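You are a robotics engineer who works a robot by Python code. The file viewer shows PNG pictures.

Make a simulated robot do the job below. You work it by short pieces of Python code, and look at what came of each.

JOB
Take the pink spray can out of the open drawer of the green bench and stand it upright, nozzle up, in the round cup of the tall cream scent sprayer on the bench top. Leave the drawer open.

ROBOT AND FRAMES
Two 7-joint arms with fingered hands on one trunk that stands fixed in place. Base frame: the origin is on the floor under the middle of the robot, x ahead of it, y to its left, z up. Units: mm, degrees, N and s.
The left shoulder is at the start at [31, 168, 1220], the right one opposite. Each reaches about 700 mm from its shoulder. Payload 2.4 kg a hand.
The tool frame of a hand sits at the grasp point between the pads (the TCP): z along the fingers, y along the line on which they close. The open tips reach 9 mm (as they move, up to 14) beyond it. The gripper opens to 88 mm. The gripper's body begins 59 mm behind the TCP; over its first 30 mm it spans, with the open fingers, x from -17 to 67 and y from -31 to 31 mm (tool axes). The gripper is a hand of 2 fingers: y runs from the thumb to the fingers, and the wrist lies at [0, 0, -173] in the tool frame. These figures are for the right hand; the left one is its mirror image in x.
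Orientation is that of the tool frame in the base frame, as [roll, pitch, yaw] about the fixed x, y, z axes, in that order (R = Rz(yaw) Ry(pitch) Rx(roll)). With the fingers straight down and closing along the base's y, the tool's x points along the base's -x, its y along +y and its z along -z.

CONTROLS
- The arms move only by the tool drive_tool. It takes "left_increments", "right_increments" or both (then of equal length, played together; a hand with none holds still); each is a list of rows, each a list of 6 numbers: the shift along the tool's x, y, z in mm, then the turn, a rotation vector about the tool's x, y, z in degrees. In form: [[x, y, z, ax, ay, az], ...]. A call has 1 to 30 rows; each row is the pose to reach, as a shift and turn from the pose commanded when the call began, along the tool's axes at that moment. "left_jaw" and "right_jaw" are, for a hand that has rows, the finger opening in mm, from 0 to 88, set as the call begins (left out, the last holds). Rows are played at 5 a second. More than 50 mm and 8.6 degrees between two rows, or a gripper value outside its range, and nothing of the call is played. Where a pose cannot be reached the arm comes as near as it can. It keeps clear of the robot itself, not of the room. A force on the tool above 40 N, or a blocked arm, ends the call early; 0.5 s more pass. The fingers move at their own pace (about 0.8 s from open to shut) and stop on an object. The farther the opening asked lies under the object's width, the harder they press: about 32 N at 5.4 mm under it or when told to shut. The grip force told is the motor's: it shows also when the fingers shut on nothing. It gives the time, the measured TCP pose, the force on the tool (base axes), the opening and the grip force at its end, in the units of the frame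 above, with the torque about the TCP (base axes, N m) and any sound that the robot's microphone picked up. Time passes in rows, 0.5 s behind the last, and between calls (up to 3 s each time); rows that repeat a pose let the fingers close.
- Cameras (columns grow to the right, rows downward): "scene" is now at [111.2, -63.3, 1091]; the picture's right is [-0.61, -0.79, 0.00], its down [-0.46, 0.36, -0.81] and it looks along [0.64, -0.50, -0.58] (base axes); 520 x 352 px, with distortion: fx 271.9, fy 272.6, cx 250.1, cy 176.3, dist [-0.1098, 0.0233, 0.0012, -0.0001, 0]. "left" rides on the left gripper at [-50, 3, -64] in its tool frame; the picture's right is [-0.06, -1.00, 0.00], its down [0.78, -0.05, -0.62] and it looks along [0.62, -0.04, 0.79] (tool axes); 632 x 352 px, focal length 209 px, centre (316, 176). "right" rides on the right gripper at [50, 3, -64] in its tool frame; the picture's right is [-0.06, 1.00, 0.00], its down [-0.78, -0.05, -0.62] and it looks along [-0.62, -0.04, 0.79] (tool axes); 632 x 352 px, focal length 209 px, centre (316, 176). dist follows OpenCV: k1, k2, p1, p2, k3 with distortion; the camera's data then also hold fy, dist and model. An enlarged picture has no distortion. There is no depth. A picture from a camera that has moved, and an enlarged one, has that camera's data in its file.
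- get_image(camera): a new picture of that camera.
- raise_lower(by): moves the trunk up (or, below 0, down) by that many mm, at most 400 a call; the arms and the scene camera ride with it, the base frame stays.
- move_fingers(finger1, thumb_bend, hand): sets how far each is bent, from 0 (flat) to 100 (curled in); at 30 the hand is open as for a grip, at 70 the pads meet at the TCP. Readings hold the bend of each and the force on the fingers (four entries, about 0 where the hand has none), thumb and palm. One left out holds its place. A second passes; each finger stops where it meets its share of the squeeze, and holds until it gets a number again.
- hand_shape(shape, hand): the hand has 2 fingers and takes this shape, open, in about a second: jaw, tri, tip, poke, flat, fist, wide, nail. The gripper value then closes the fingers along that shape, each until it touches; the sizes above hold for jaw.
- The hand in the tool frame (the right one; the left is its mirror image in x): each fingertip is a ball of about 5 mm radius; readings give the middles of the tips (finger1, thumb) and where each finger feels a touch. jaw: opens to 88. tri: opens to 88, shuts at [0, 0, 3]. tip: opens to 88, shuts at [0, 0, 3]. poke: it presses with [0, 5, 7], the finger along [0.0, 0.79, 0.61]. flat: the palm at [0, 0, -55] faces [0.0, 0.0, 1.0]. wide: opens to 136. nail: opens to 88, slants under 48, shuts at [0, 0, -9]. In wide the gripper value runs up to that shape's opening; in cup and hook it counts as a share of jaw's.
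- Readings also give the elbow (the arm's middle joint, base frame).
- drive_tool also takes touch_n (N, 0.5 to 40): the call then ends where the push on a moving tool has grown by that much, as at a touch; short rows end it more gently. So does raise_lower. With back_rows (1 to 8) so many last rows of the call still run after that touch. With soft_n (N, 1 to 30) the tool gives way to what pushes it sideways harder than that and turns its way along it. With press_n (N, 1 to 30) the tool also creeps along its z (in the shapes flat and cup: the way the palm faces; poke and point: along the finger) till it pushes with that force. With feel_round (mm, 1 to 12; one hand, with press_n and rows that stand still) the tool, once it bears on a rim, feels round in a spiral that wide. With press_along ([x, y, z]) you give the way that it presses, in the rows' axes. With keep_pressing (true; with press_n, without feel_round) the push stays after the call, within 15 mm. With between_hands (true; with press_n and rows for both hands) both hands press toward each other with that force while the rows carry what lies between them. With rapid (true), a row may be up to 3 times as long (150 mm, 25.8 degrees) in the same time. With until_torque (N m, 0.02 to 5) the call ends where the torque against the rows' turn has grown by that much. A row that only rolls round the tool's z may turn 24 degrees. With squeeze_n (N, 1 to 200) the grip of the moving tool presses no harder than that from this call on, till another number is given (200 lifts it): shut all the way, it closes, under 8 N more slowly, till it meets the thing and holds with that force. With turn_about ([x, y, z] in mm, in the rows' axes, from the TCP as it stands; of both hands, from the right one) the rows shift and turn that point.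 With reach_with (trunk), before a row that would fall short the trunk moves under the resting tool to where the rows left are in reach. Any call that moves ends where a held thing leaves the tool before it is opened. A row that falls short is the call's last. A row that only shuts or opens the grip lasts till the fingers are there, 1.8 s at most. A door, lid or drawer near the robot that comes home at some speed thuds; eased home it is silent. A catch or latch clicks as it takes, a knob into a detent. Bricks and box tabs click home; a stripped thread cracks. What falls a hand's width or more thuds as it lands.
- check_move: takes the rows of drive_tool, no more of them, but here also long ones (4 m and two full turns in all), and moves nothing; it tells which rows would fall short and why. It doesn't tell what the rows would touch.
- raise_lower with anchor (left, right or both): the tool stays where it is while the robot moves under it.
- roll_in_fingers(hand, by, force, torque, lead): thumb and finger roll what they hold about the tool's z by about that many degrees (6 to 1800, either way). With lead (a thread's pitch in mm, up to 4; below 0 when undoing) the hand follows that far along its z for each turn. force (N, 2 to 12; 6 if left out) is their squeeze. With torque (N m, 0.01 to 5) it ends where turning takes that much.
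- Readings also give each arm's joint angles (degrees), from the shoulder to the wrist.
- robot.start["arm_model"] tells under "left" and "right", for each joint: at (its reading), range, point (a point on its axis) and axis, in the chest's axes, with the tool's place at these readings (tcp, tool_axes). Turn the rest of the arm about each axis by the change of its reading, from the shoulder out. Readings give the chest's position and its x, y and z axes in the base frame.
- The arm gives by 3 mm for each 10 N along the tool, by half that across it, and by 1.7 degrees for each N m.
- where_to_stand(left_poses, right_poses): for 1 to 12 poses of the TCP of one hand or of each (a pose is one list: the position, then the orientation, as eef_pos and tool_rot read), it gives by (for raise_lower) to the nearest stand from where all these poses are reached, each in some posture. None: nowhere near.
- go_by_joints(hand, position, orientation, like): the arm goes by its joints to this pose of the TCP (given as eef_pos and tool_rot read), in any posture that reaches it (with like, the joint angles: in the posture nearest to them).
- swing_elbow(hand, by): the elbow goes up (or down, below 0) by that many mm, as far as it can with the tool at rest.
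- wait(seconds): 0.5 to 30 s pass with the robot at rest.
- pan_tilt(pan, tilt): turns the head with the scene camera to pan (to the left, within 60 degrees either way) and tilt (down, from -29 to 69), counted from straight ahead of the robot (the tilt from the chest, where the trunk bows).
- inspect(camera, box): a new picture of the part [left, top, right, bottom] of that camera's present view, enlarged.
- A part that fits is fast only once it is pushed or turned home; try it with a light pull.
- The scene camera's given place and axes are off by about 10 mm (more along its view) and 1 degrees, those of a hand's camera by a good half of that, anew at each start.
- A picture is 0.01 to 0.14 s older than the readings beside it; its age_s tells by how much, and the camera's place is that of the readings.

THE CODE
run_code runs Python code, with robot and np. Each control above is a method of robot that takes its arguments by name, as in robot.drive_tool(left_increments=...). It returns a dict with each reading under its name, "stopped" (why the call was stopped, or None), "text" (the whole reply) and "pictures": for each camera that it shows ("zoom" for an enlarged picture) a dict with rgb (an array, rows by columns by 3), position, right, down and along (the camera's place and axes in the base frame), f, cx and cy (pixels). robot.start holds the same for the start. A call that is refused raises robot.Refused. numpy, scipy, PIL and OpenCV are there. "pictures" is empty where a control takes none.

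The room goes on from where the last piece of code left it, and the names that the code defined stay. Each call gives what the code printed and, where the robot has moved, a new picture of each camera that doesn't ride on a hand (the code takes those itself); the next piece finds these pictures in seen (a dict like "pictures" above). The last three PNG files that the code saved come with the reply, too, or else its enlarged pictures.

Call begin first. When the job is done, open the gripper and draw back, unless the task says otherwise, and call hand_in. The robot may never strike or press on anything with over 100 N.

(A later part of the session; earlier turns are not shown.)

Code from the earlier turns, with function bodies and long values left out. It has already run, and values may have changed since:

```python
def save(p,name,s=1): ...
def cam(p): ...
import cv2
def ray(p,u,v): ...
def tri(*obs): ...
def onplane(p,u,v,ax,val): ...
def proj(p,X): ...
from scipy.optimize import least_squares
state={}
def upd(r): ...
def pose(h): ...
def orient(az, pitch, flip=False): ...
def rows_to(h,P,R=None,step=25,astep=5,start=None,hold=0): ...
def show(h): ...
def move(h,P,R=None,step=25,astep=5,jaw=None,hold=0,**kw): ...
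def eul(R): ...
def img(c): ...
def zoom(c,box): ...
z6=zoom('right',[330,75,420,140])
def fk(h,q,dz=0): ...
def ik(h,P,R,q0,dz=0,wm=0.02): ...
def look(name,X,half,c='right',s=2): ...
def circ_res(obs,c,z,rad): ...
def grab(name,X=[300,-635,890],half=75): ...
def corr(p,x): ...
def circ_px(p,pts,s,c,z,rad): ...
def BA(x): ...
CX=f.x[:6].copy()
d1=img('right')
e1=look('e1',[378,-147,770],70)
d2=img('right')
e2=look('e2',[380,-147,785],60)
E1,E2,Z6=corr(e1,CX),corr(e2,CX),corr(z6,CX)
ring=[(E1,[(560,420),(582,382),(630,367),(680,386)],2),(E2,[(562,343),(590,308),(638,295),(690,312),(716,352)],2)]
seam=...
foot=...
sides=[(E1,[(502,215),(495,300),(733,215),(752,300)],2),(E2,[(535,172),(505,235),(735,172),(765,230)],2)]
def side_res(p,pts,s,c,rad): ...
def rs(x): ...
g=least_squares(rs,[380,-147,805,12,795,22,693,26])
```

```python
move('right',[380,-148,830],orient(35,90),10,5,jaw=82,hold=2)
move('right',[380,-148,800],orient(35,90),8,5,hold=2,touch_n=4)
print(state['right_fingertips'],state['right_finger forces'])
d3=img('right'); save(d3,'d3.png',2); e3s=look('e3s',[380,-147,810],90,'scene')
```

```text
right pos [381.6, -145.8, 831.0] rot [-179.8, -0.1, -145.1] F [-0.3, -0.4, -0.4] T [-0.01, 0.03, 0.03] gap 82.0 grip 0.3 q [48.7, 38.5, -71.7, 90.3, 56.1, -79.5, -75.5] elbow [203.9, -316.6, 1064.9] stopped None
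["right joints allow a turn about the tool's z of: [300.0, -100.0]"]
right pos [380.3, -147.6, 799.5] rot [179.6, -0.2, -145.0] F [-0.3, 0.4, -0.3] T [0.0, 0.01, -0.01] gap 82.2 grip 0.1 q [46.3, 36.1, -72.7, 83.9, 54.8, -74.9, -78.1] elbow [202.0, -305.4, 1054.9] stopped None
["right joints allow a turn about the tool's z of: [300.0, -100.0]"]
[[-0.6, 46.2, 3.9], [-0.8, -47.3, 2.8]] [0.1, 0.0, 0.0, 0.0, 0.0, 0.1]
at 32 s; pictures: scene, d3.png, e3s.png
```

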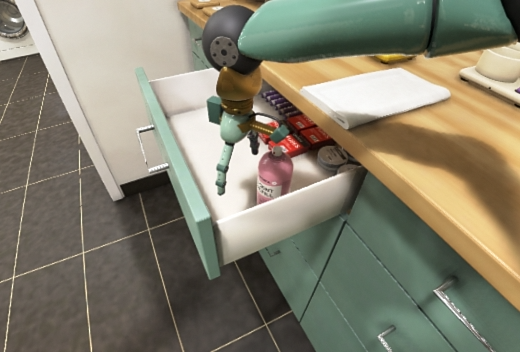

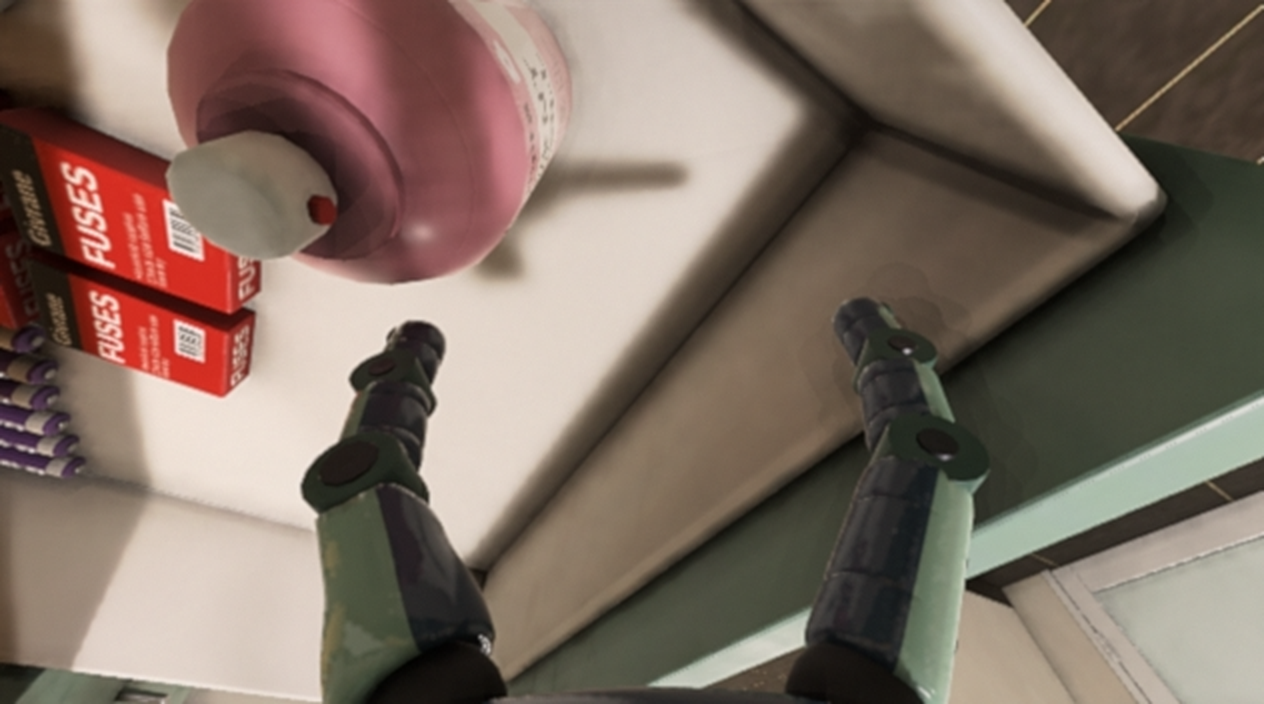

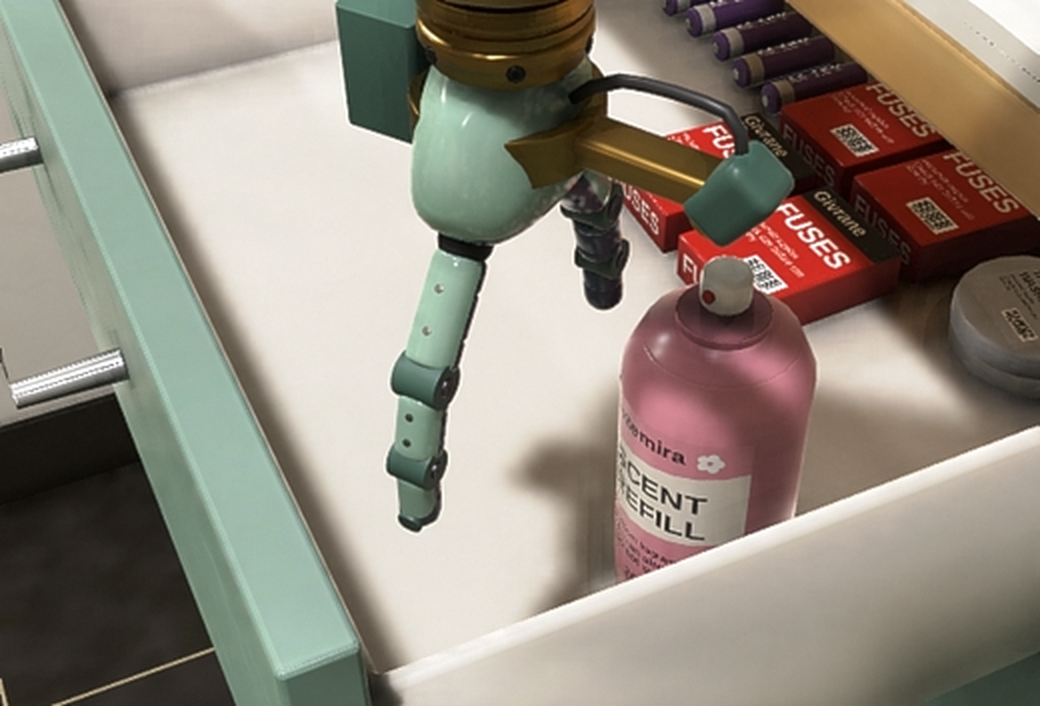

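```python
print(state['text'])
D3=corr(d3,CX)
print('nozzle now',onplane(D3,232/2,200/2,2,818))
move('right',[380,-148,880],orient(35,90),12,5,hold=2)
d4=img('right'); save(d4,'d4.png',2)
X=onplane(D3,232/2,200/2,2,818)
e4=look('e4',[X[0],X[1],785],60)
upd(robot.wait(seconds=2))
d5=img('right'); print('change',np.abs(cv2.GaussianBlur(d5['rgb'],(5,5),0).astype(int)-cv2.GaussianBlur(d4['rgb'],(5,5),0)).max())
```

```text
time: 31.9
left_eef_pos: [340.8, 171.2, 1149.5]
left_tool_rot: [179.9, -0.1, -179.9]
left_force: [-0.6, -0.7, -0.4]
left_mean force: [0.09, 0.16, -0.31]
left_torque: [0.0, 0.02, 0.02]
left_finger_gap: 88.2
left_grip_force: 0.1
left_shape: jaw
left_bend: [30.0, 30.0]
left_finger forces: [0.0, 0.0, 0.1, 0.1, 0.0, 0.0]
left_fingertips: [[-0.1, 49.0, 3.4], [0.3, -50.4, 2.7]]
left_joint angles: [105.0, 55.1, -81.8, 115.9, -75.4, 103.2, -27.0]
left_elbow: [202.2, 373.7, 1259.8]
right_eef_pos: [380.3, -147.6, 799.5]
right_tool_rot: [179.6, -0.2, -145.0]
right_force: [-0.3, 0.4, -0.3]
right_mean force: [-0.04, -0.41, 0.24]
right_torque: [0.0, 0.01, -0.01]
right_finger_gap: 82.2
right_grip_force: 0.1
right_shape: jaw
right_bend: [33.0, 33.0]
right_finger forces: [0.1, 0.0, 0.0, 0.0, 0.0, 0.1]
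right_fingertips: [[-0.6, 46.2, 3.9], [-0.8, -47.3, 2.8]]
right_joint angles: [46.3, 36.1, -72.7, 83.9, 54.8, -74.9, -78.1]
right_elbow: [202.0, -305.4, 1054.9]
right joints allow a turn about the tool's z of: [300.0, -100.0]
trunk travel left (down, up): [-450.0, 400.0]
chest position: [14.9, -0.2, 1219.5]
chest axes: [[0.9988, 0.0, -0.0486], [0.0, 1.0, -0.0002], [0.0486, 0.0002, 0.9988]]
head pan, tilt: [-25.0, 45.0]
nozzle now [ 372.72 -206.78  818.  ]
right pos [379.4, -147.9, 879.0] rot [-179.8, 0.0, -145.1] F [-0.2, -0.5, -0.4] T [0.01, -0.03, -0.02] gap 82.2 grip 0.0 q [51.9, 41.7, -69.0, 98.4, 59.5, -86.4, -73.0] elbow [202.7, -327.4, 1081.5] stopped None
["right joints allow a turn about the tool's z of: [310.0, -100.0]"]
change 47
at 36 s; pictures: scene, d4.png, e4.png
```

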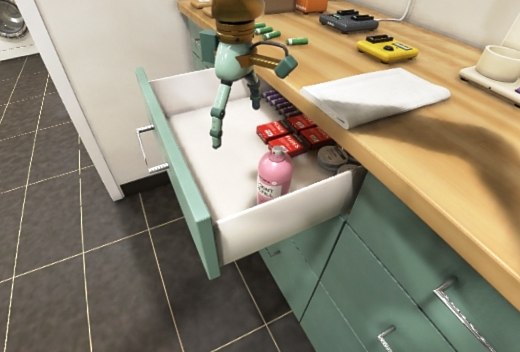

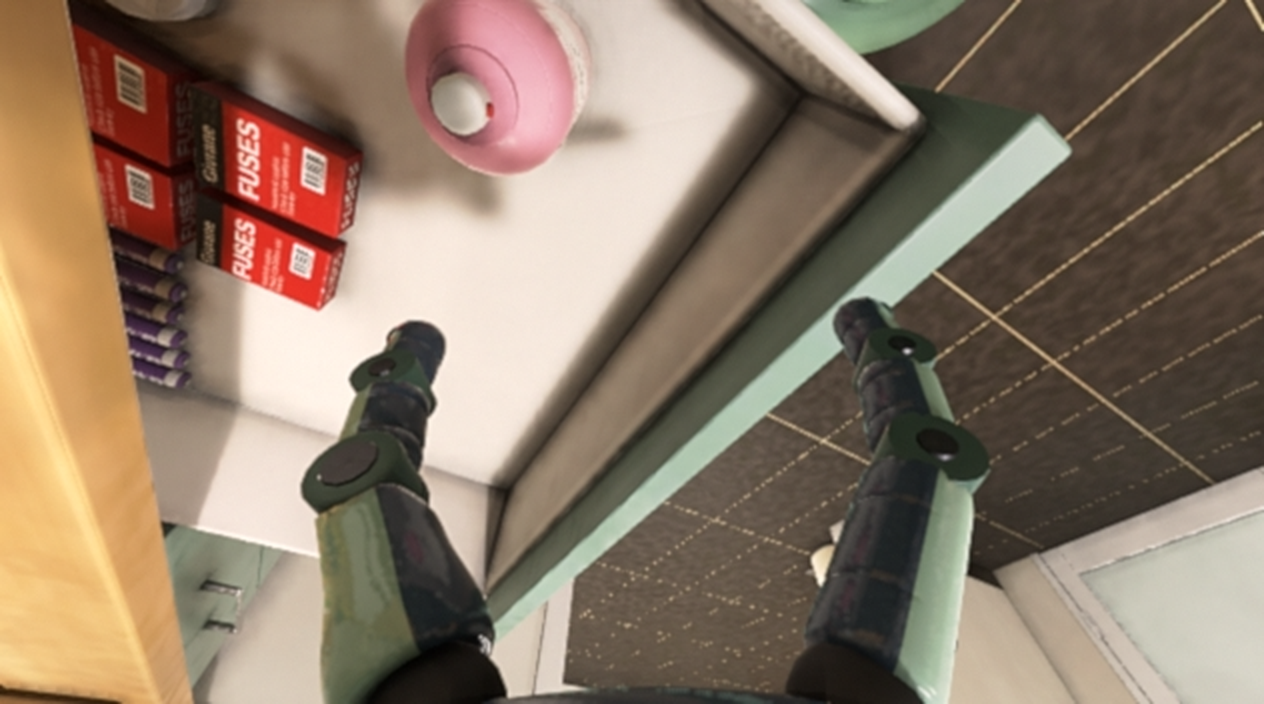

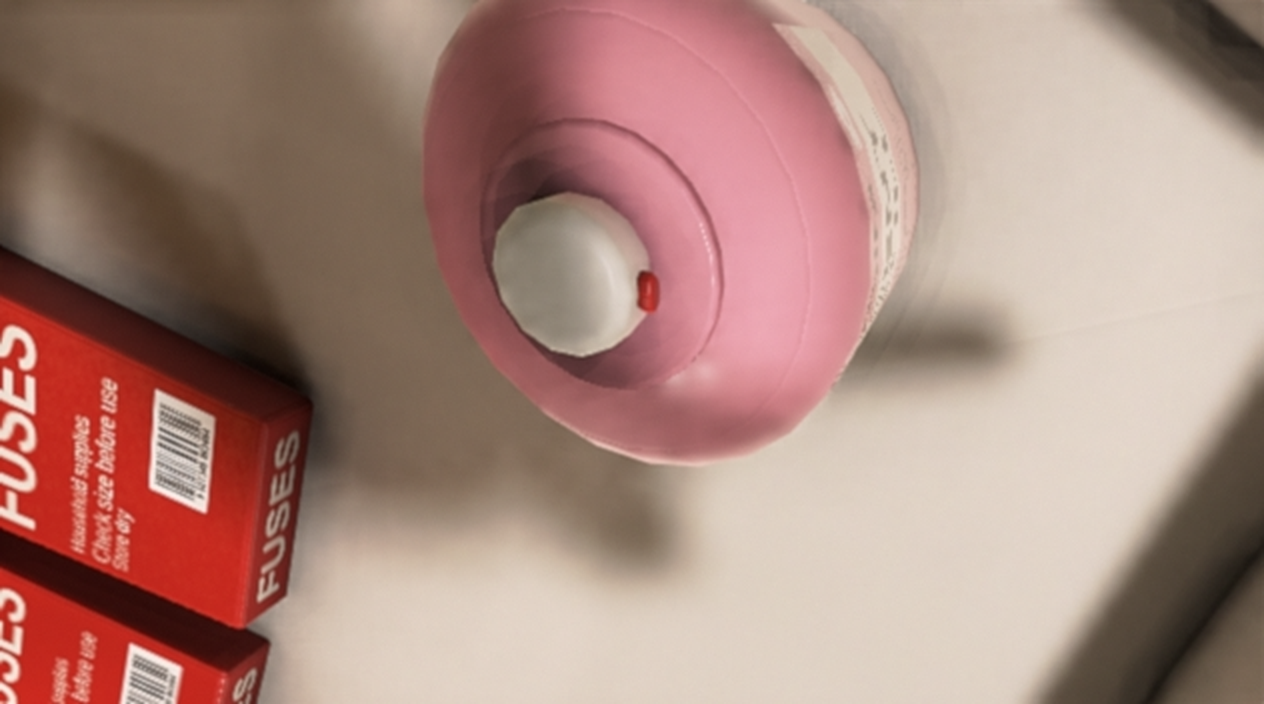

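```python
D1,D2,D4,E4=corr(d1,CX),corr(d2,CX),corr(d4,CX),corr(e4,CX)
print('edge',[onplane(D1,u/2,v/2,2,850) for u,v in [(385,0),(330,300),(270,650)]],[onplane(D4,u/2,v/2,2,850) for u,v in [(70,0),(125,330),(190,690)]],[onplane(D2,u/2,v/2,2,850) for u,v in [(3,120),(100,450),(172,700)]])
print('nozzle',tri((D3,232/2,200/2),(E4,555/2,282/2)),onplane(E4,555/2,282/2,2,817))
move('right',[365,-205,880],orient(-10,90),12,6,hold=2)
d6=img('right'); save(d6,'d6.png',2); e6=look('e6',[372,-207,785],60)
```

```text
edge [array([ 316.58, -273.65,  850.  ]), array([ 420.49, -273.76,  850.  ]), array([ 885.26, -270.77,  850.  ])] [array([ 385.22, -262.57,  850.  ]), array([ 471.29, -263.64,  850.  ]), array([ 919.07, -265.53,  850.  ])] [array([ 403.67, -261.12,  850.  ]), array([ 510.09, -261.72,  850.  ]), array([ 864.87, -264.7 ,  850.  ])]
nozzle (array([ 376.21, -208.11,  814.51]), array([1.19, 1.19])) [ 376.2  -206.59  817.  ]
right pos [365.1, -204.4, 880.4] rot [179.8, 0.0, 170.2] F [0.6, 0.4, -0.3] T [0.05, 0.02, 0.0] gap 82.2 grip 0.2 q [44.2, 50.7, -60.1, 102.0, 60.0, -85.8, -35.8] elbow [168.0, -358.4, 1085.4] stopped None
["right joints allow a turn about the tool's z of: [250.0, -140.0]"]
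at 38 s; pictures: scene, d6.png, e6.png
```

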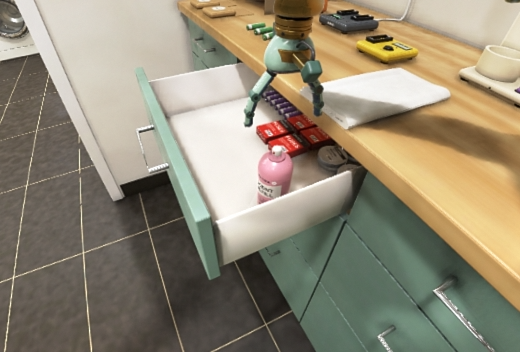

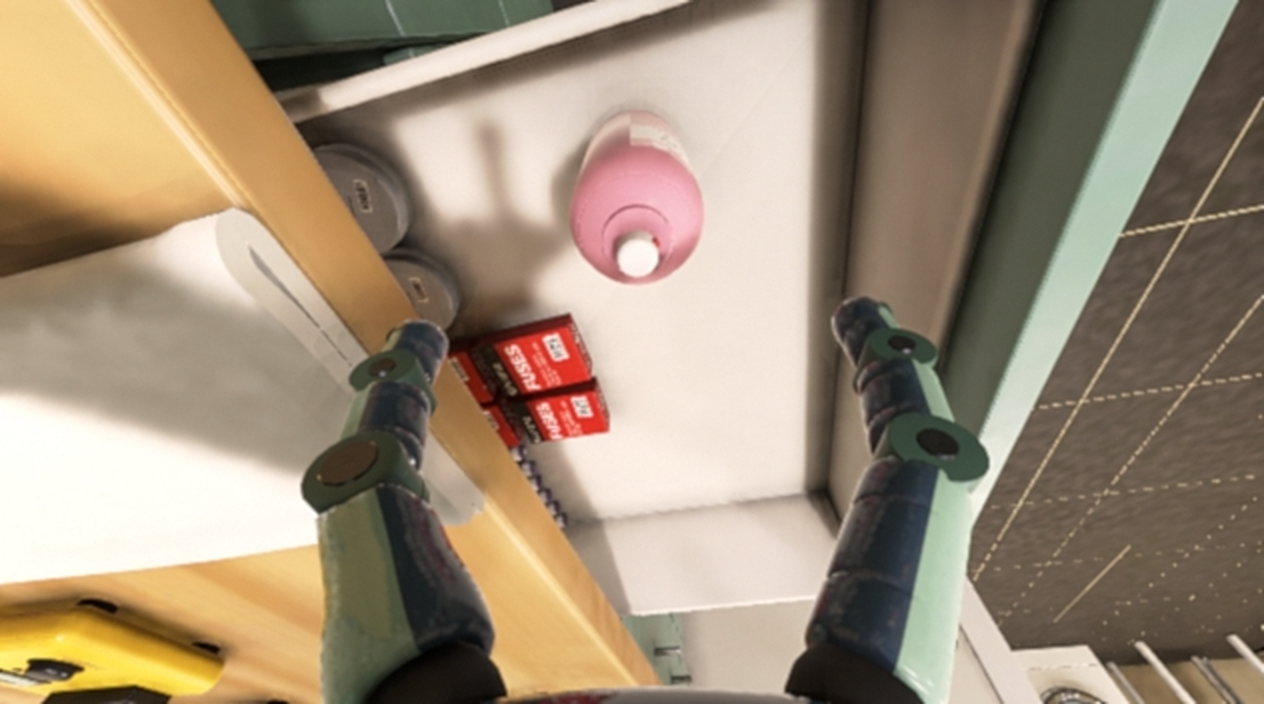

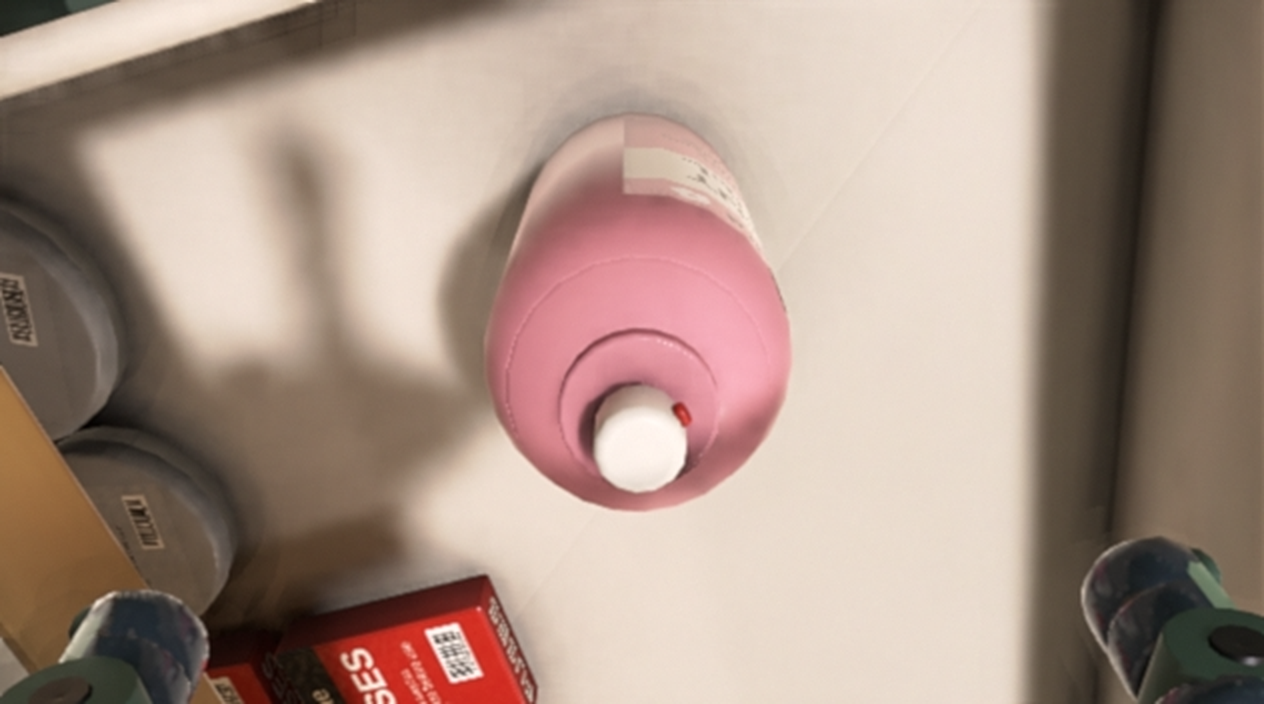

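```python
E6=corr(e6,CX)
ring=[(E6,[(562,385),(590,345),(638,329),(685,345),(712,380)],2),(E4,[(520,131),(575,119),(640,140),(695,195),(720,260)],2)]
seam=[(E6,[(512,355),(555,288),(640,257),(720,287),(768,350)],2),(E4,[(590,9),(680,35),(760,115),(805,230)],2)]
def rs(x):
    o=[]
    for p,pts,s in ring:o+=circ_px(p,pts,s,x[:2],x[2],x[3])
    for p,pts,s in seam:o+=circ_px(p,pts,s,x[:2],x[4],x[5])
    return o+[(x[2]-803.5)*.3,(x[4]-797)*.3]
g=least_squares(rs,[375,-207,805,12,795,22]);print(g.x,np.abs(g.fun).max())
print('nozzle',tri((E6,640/2,449/2),(E4,555/2,282/2)),onplane(E6,640/2,449/2,2,817))
CAN=g.x[:2]
move('right',[CAN[0],CAN[1],850],orient(-30,90),10,5,hold=2)
move('right',[CAN[0],CAN[1],812],orient(-30,90),8,5,hold=2,touch_n=4)
d7=img('right'); save(d7,'d7.png',2); e7s=look('e7s',[CAN[0],CAN[1],830],100,'scene')
```

```text
[ 375.55 -206.84  802.     12.71  796.54   22.01] 0.9400584727037131
nozzle (array([ 377.46, -207.59,  813.3 ]), array([0.11, 0.11])) [ 375.8 -207.3  817. ]
right pos [375.5, -208.1, 849.9] rot [-180.0, 0.1, 150.2] F [0.2, -0.5, 0.9] T [0.0, -0.04, -0.01] gap 82.2 grip 0.0 q [41.6, 46.7, -59.4, 93.8, 56.6, -82.4, -20.1] elbow [171.7, -348.6, 1070.6] stopped None
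["right joints allow a turn about the tool's z of: [260.0, -160.0]"]
right pos [376.0, -208.4, 813.7] rot [-179.9, 0.0, 149.7] F [-0.5, 0.0, -0.2] T [-0.02, -0.01, -0.02] gap 82.2 grip 0.1 q [39.3, 43.5, -60.8, 87.0, 54.1, -77.4, -22.0] elbow [168.9, -335.1, 1061.1] stopped None
["right joints allow a turn about the tool's z of: [250.0, -160.0]"]
at 42 s; pictures: scene, d7.png, e7s.png
```

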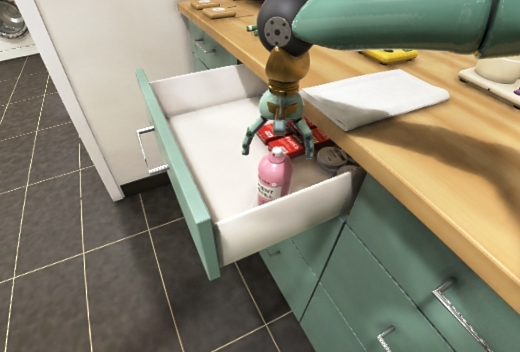

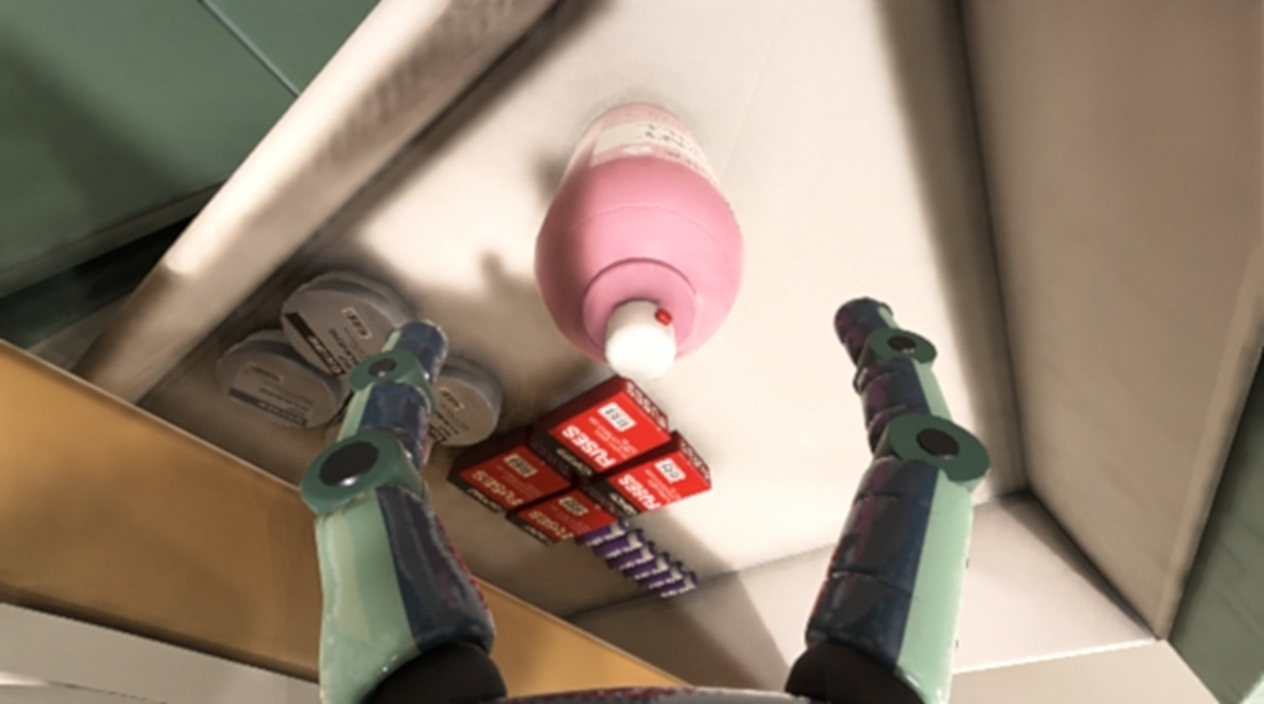

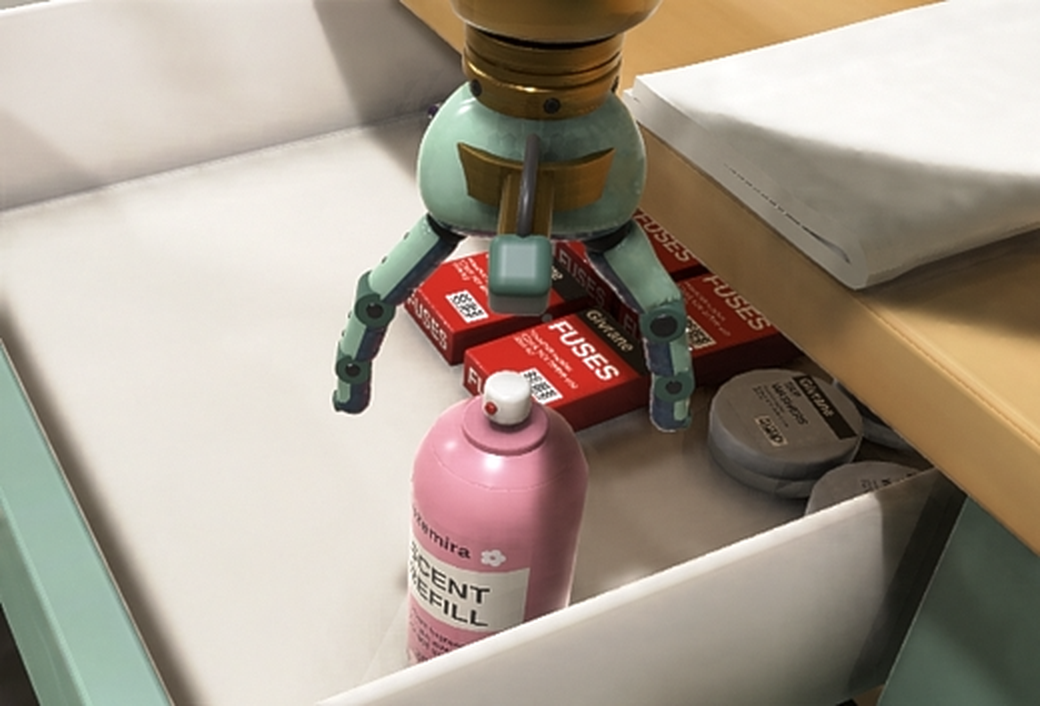

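```python
D7=corr(d7,CX)
print('nozzle',tri((D7,641/2,351/2),(E6,640/2,449/2),(E4,555/2,282/2)),onplane(D7,641/2,351/2,2,817))
ring.append((D7,[(585,290),(605,268),(639,259),(675,268),(695,290)],2))
g=least_squares(rs,[375,-207,805,12,795,22]);print(g.x,np.abs(g.fun).max());CAN=g.x[:2]
move('right',[CAN[0],CAN[1],774],orient(-30,90),6,5,hold=2,touch_n=3)
print(state['right_finger forces'])
d8=img('right'); save(d8,'d8.png',2); e8s=look('e8s',[CAN[0],CAN[1],810],80,'scene')
```

```text
nozzle (array([ 377.97, -207.17,  813.14]), array([1.24, 0.61, 0.65])) [ 376.33 -204.68  817.  ]
[ 376.91 -206.79  801.29   13.62  795.71   22.93] 1.3857428645112178
right pos [375.9, -206.5, 772.8] rot [179.9, 0.0, 150.2] F [0.7, -0.6, 1.1] T [-0.01, -0.01, -0.01] gap 82.2 grip 0.1 q [37.3, 39.2, -62.0, 77.7, 52.2, -70.9, -25.9] elbow [169.1, -320.7, 1040.1] stopped None
["right joints allow a turn about the tool's z of: [260.0, -150.0]"]
[0.1, 0.0, 0.0, 0.0, 0.0, 0.0]
at 44 s; pictures: scene, d8.png, e8s.png
```

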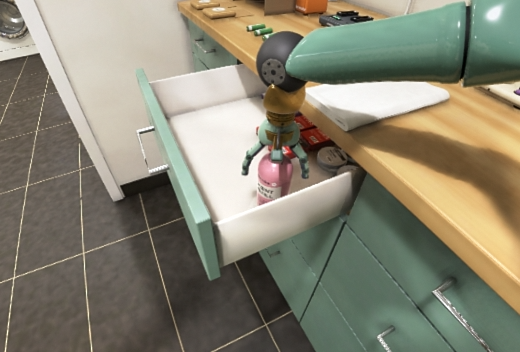

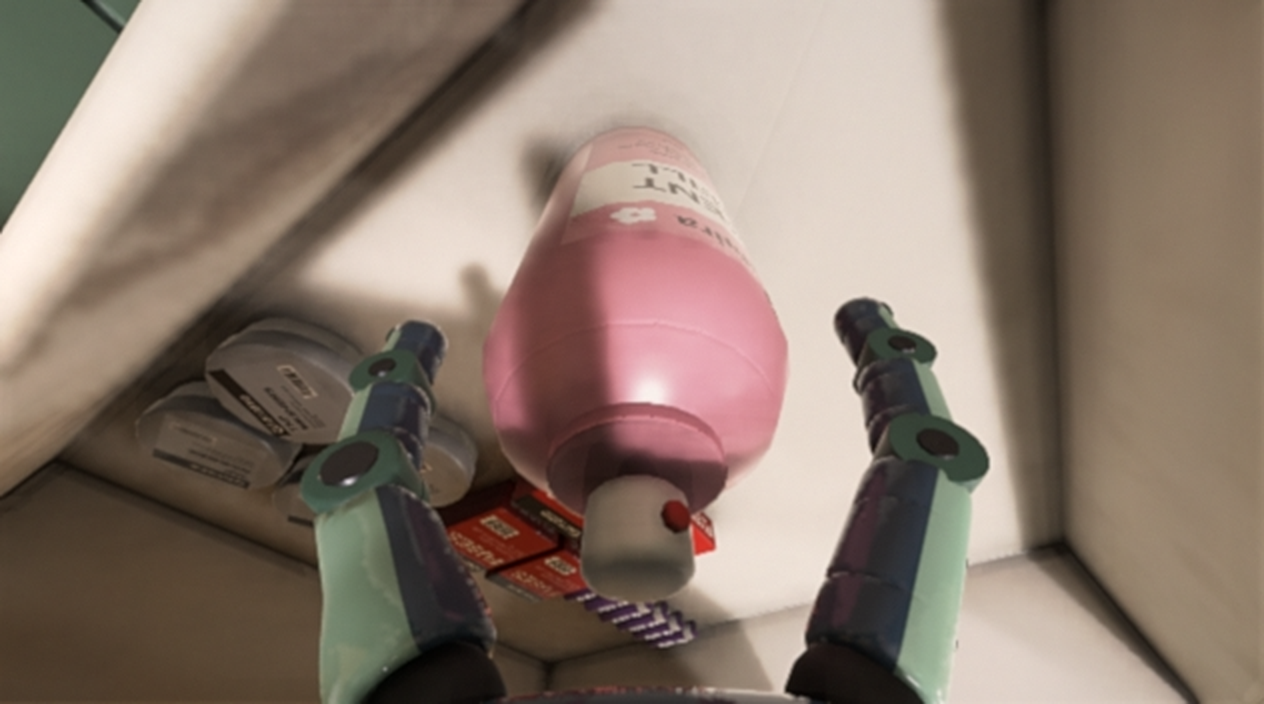

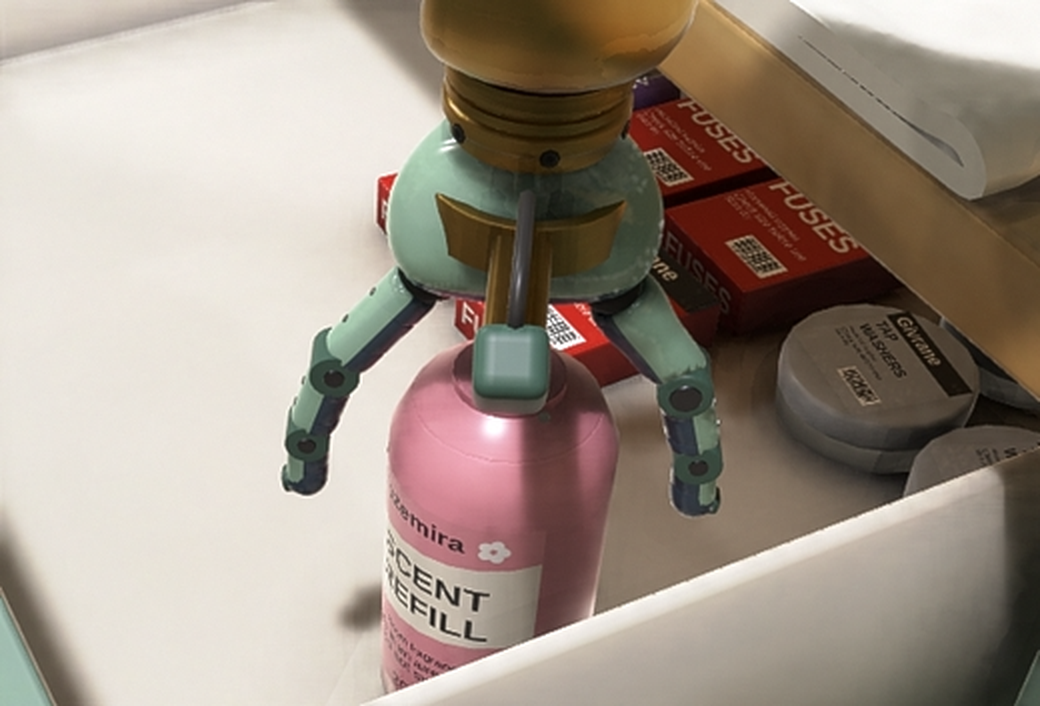

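```python
D8=corr(d8,CX)
Xn=tri((D8,638/2,568/2),(D7,641/2,351/2),(E6,640/2,449/2),(E4,555/2,282/2));print(Xn)
print('red',tri((D8,676/2,515/2),(D7,663/2,316/2),(E6,682/2,414/2),(E4,648/2,291/2)))
ring.append((D8,[(555,447),(590,413),(638,402),(690,413),(722,445)],2))
g=least_squares(rs,[375,-207,805,12,795,22]);print(g.x,np.abs(g.fun).max());CAN=g.x[:2]
P,R=pose('right');print('can in tool',R.inv().apply(np.r_[CAN,P[2]]-P))
def still(h,n,**kw):
    r=upd(robot.drive_tool(**{h+'_increments':[[0]*6]*n},**kw));show(h);print(state[h+'_finger forces'],state[h+'_fingertips'],state.get(h+'_mean force'));return r
still('right',3,right_jaw=64)
still('right',8,right_jaw=0,squeeze_n=15)
d9=img('right'); save(d9,'d9.png',2); e9s=look('e9s',[CAN[0],CAN[1],810],80,'scene')
```

```text
(array([ 375.3 , -205.98,  818.93]), array([0.87, 1.97, 1.19, 0.29]))
red (array([ 372.23, -198.7 ,  816.22]), array([0.83, 1.64, 1.32, 0.44]))
[ 375.7  -206.34  804.39   13.15  797.01   22.11] 1.736418096987473
can in tool [0.26 0.04 0.  ]
right pos [376.1, -206.5, 773.0] rot [179.8, 0.0, 150.2] F [-0.5, 0.2, 0.0] T [0.02, -0.02, -0.01] gap 64.5 grip 0.1 q [37.3, 39.2, -62.0, 77.7, 52.2, -70.9, -25.9] elbow [169.6, -319.2, 1042.2] stopped None
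[0.0, 0.1, 0.0, 0.0, 0.0, 0.0] [[-0.3, 37.5, 3.9], [-0.5, -37.9, 2.8]] [-0.02, -0.05, -0.04]
right pos [376.0, -206.5, 773.0] rot [179.8, 0.0, 150.2] F [-0.4, 0.6, 0.3] T [0.01, -0.03, 0.02] gap 45.2 grip 15.0 q [37.3, 39.2, -62.0, 77.7, 52.2, -70.9, -25.9] elbow [169.6, -319.2, 1042.2] stopped None
[14.0, 0.1, 0.0, 0.0, 14.0, 0.0] [[1.0, 27.2, 3.3], [-0.3, -31.3, 3.7]] [-0.26, -0.02, -0.04]
at 49 s; pictures: scene, d9.png, e9s.png
```

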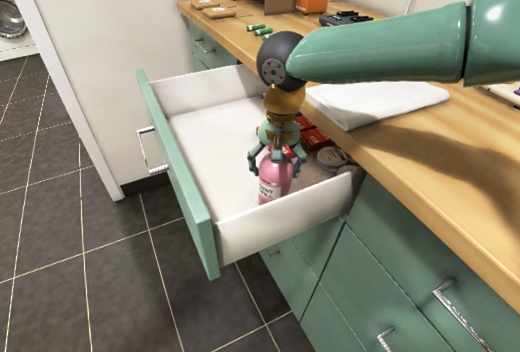

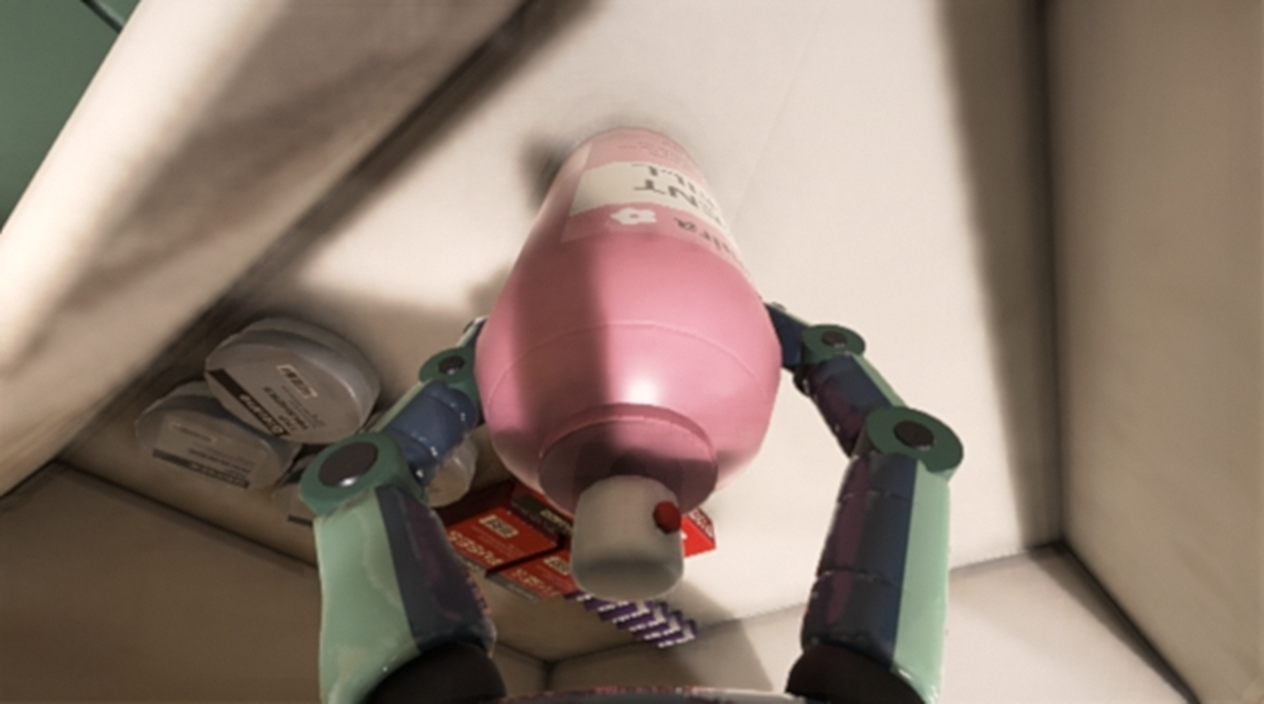

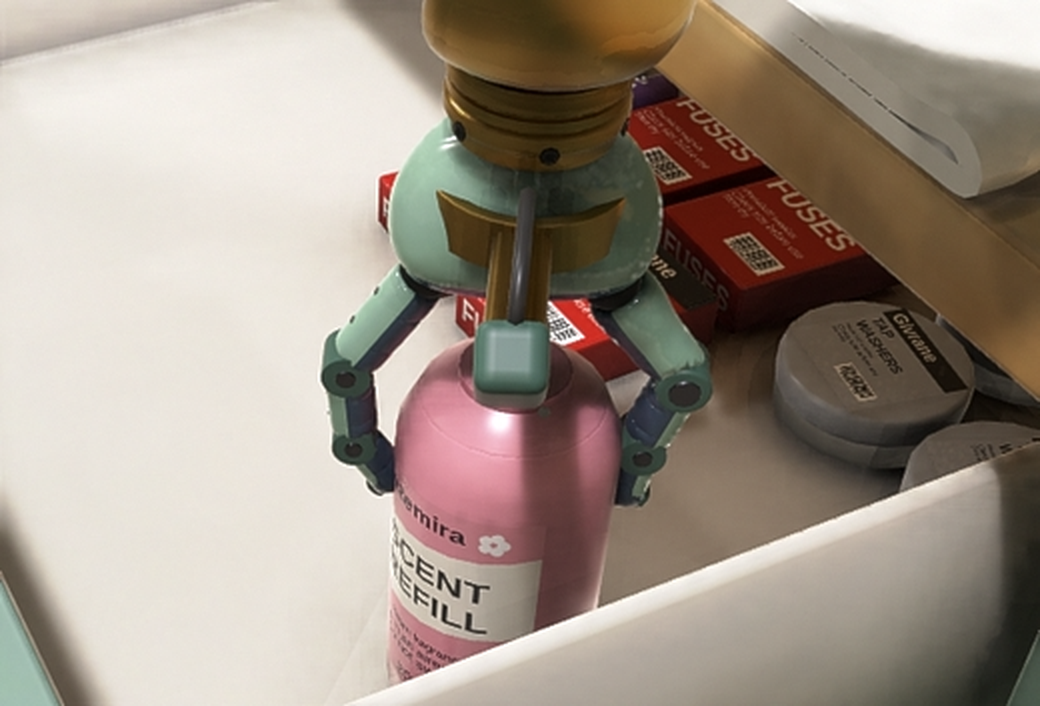

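```python
P,R=pose('right')
move('right',P+[0,0,20],None,5,5,hold=4);print(state['right_mean force'],state['right_finger forces'])
d10=img('right')
ok=state['stopped'] is None and state['right_finger_gap']>40
if ok:
    move('right',[376,-200,900],None,12,5,hold=1)
    move('right',[376,-205,1010],None,15,5,hold=4);print(state['right_mean force'],state['right_finger forces'])
upd(robot.pan_tilt(pan=-45,tilt=30))
d11=img('right'); save(d11,'d11.png',2)
```

```text
right pos [374.8, -204.7, 793.3] rot [179.8, 0.0, 150.2] F [0.2, 0.2, -1.3] T [-0.01, 0.01, 0.0] gap 45.2 grip 14.8 q [38.1, 41.3, -61.2, 82.7, 52.9, -74.2, -23.9] elbow [168.7, -329.5, 1053.1] stopped None
["right joints allow a turn about the tool's z of: [250.0, -160.0]"]
[0.01, 0.06, -1.75] [13.9, 0.0, 0.0, 0.1, 13.9, 0.0]
right pos [376.7, -202.9, 900.8] rot [179.8, 0.0, 150.1] F [-0.5, 0.0, -2.2] T [0.01, 0.0, 0.03] gap 45.2 grip 15.1 q [44.8, 48.5, -55.9, 100.9, 60.3, -90.4, -17.2] elbow [173.8, -355.2, 1086.1] stopped None
["right joints allow a turn about the tool's z of: [210.0, -160.0]"]
right pos [377.3, -202.4, 1008.9] rot [179.8, 0.0, 150.2] F [0.7, -0.3, -2.5] T [0.02, 0.03, 0.0] gap 45.2 grip 14.8 q [57.8, 52.1, -52.8, 109.2, 72.9, -103.9, -12.1] elbow [192.9, -366.3, 1129.3] stopped None
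["right joints allow a turn about the tool's z of: [190.0, -160.0]"]
[0.04, 0.15, -1.6] [13.7, 0.0, 0.1, 0.1, 13.9, 0.1]
at 56 s; pictures: scene, d11.png
```

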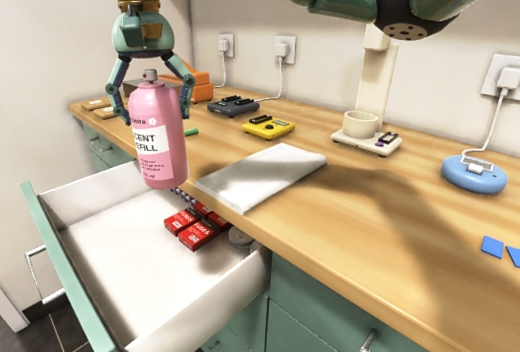

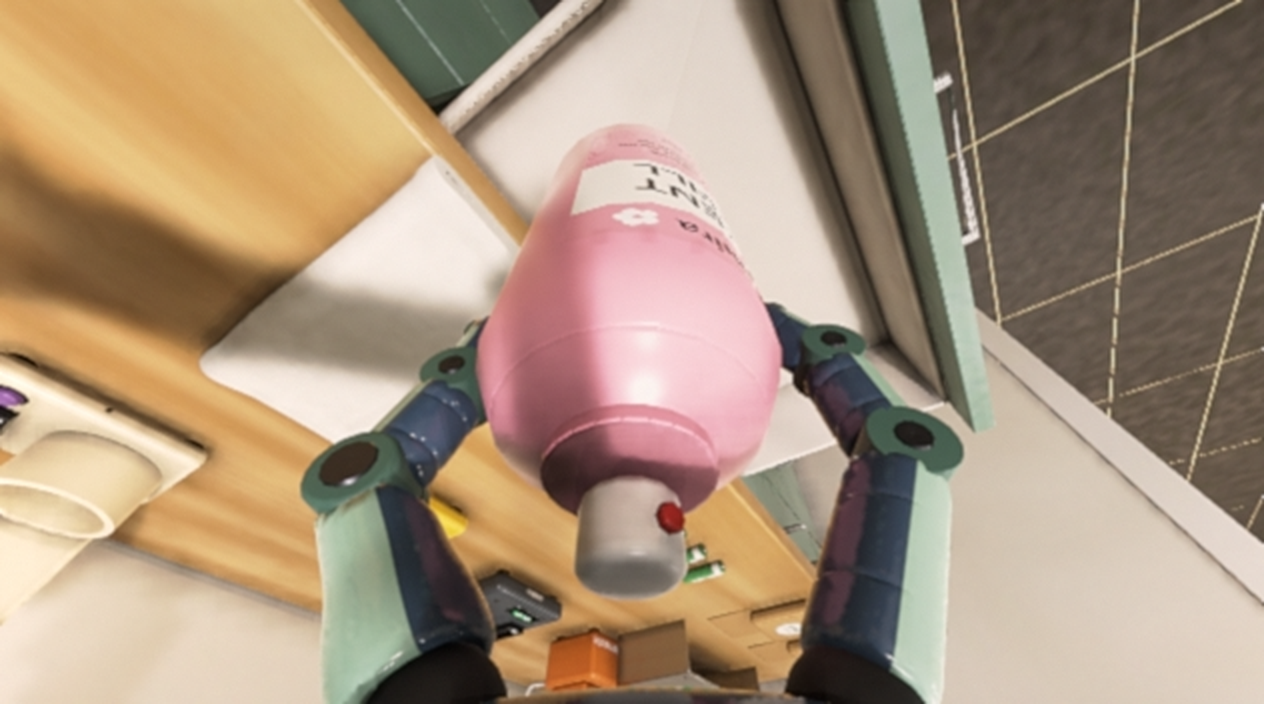

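```python
S=seen['scene']
print('blue tile',onplane(S,493,247,2,860),'towel',onplane(S,245,212,2,865),onplane(S,327,160,2,865))
for P,R in [([340,-340,1000],orient(-45,90)),([262,-490,975],orient(-60,90))]:
    t=robot.check_move(right_increments=rows_to('right',P,R,15,6))['text']; print(t)
    if 'every row' not in t: break
    move('right',P,R,15,4,hold=2)
d12=img('right'); save(d12,'d12.png',2); e12s=look('e12s',[262,-490,930],110,'scene')
```

```text
blue tile [  46.71 -461.76  860.  ] towel [ 326.1  -283.81  865.  ] [ 330.87 -509.51  865.  ]
every row is in reach
right fingertips at the last pose, as now bent (base frame): [[358.0, -321.0, 998.0], [317.0, -362.0, 998.0]]
right pos [337.7, -339.3, 1001.0] rot [180.0, 0.0, 134.8] F [1.9, 0.4, -2.2] T [-0.01, 0.02, 0.02] gap 45.2 grip 15.0 q [46.2, 77.1, -46.2, 107.6, 80.5, -90.8, -18.1] elbow [99.1, -425.4, 1173.4] stopped None
["right joints allow a turn about the tool's z of: [190.0, -150.0]"]
every row is in reach
right fingertips at the last pose, as now bent (base frame): [[287.0, -477.0, 972.0], [237.0, -506.0, 972.0]]
right pos [262.7, -491.3, 973.9] rot [-179.6, 0.0, 120.1] F [0.5, -0.1, -1.0] T [0.02, -0.01, 0.01] gap 45.1 grip 14.8 q [34.0, 98.7, -55.3, 91.8, 97.0, -66.6, -35.8] elbow [35.1, -439.8, 1245.7] stopped None
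["right joints allow a turn about the tool's z of: [200.0, -130.0]"]
at 62 s; pictures: scene, d12.png, e12s.png
```

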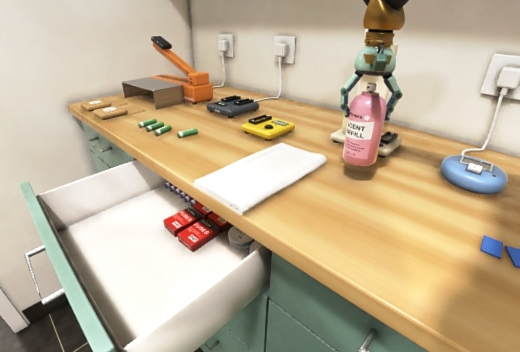

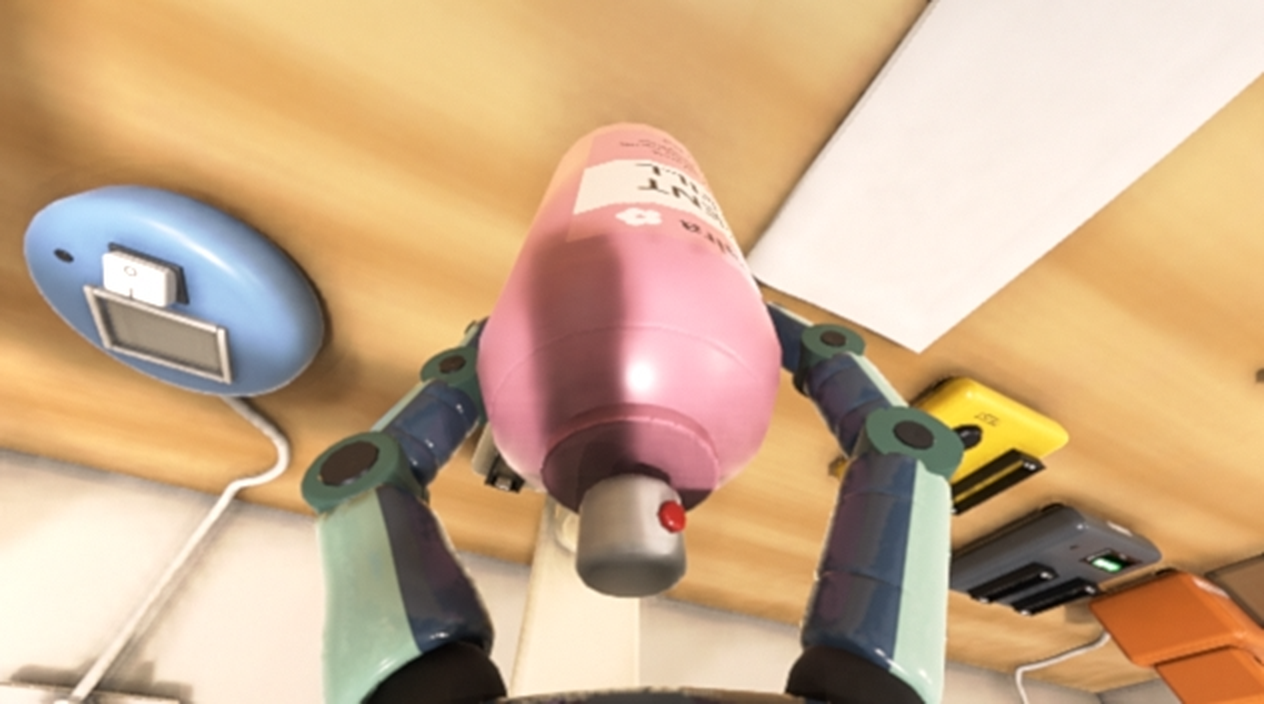

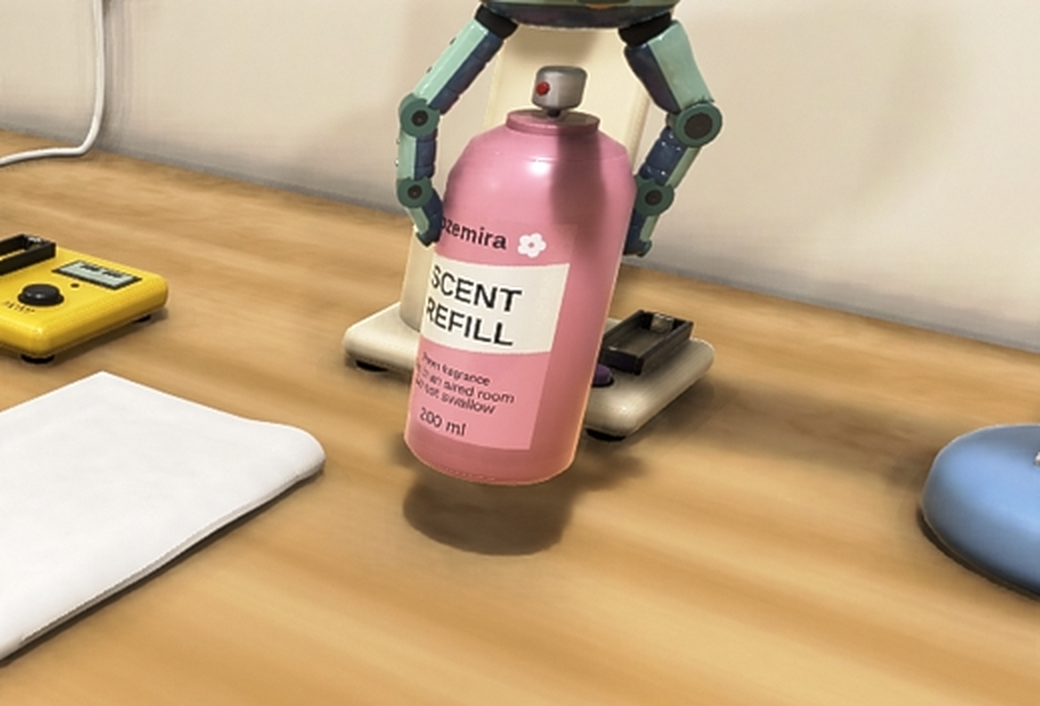

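```python
move('right',[262,-490,952],orient(-60,90),4,4,hold=2,touch_n=2.5)
if state['stopped'] is None:
    move('right',[262,-490,930],orient(-60,90),1.2,4,touch_n=2)
still('right',4)
d13=img('right'); save(d13,'d13.png',2); e13s=look('e13s',[262,-490,920],90,'scene')
```

```text
right pos [263.5, -489.6, 952.6] rot [179.6, 0.1, 120.0] F [0.7, -1.0, -2.0] T [0.0, 0.02, -0.03] gap 45.1 grip 14.7 q [32.6, 96.9, -57.1, 90.8, 96.3, -62.7, -35.7] elbow [38.1, -438.4, 1237.3] stopped None
["right joints allow a turn about the tool's z of: [200.0, -130.0]"]
right pos [261.7, -490.6, 938.6] rot [179.6, 0.1, 120.0] F [-0.7, -0.2, -1.7] T [0.03, 0.01, -0.01] gap 45.1 grip 15.1 q [31.6, 95.9, -58.1, 89.9, 95.9, -60.8, -35.9] elbow [44.6, -435.6, 1232.6] stopped stopped in row 13 (right hand): the force on the tool changed by as much as was asked; the commanded pose now lies on the row's line, as far along as the tool got
["right joints allow a turn about the tool's z of: [200.0, -130.0]", "stopped in row 13 (right hand): the force on the tool changed by as much as was asked; the commanded pose now lies on the row's line, as far along as the tool got"]
right pos [261.7, -490.6, 938.6] rot [179.6, 0.2, 120.0] F [-0.4, 0.3, -1.7] T [-0.01, 0.01, -0.03] gap 45.1 grip 14.4 q [31.6, 95.9, -58.1, 90.0, 95.9, -60.8, -35.9] elbow [44.6, -435.6, 1232.6] stopped None
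[14.0, 0.1, 0.1, 0.0, 13.9, 0.0] [[1.0, 27.2, 3.3], [-0.6, -30.3, 2.9]] [0.1, -0.03, -1.42]
at 68 s; pictures: scene, d13.png, e13s.png
```

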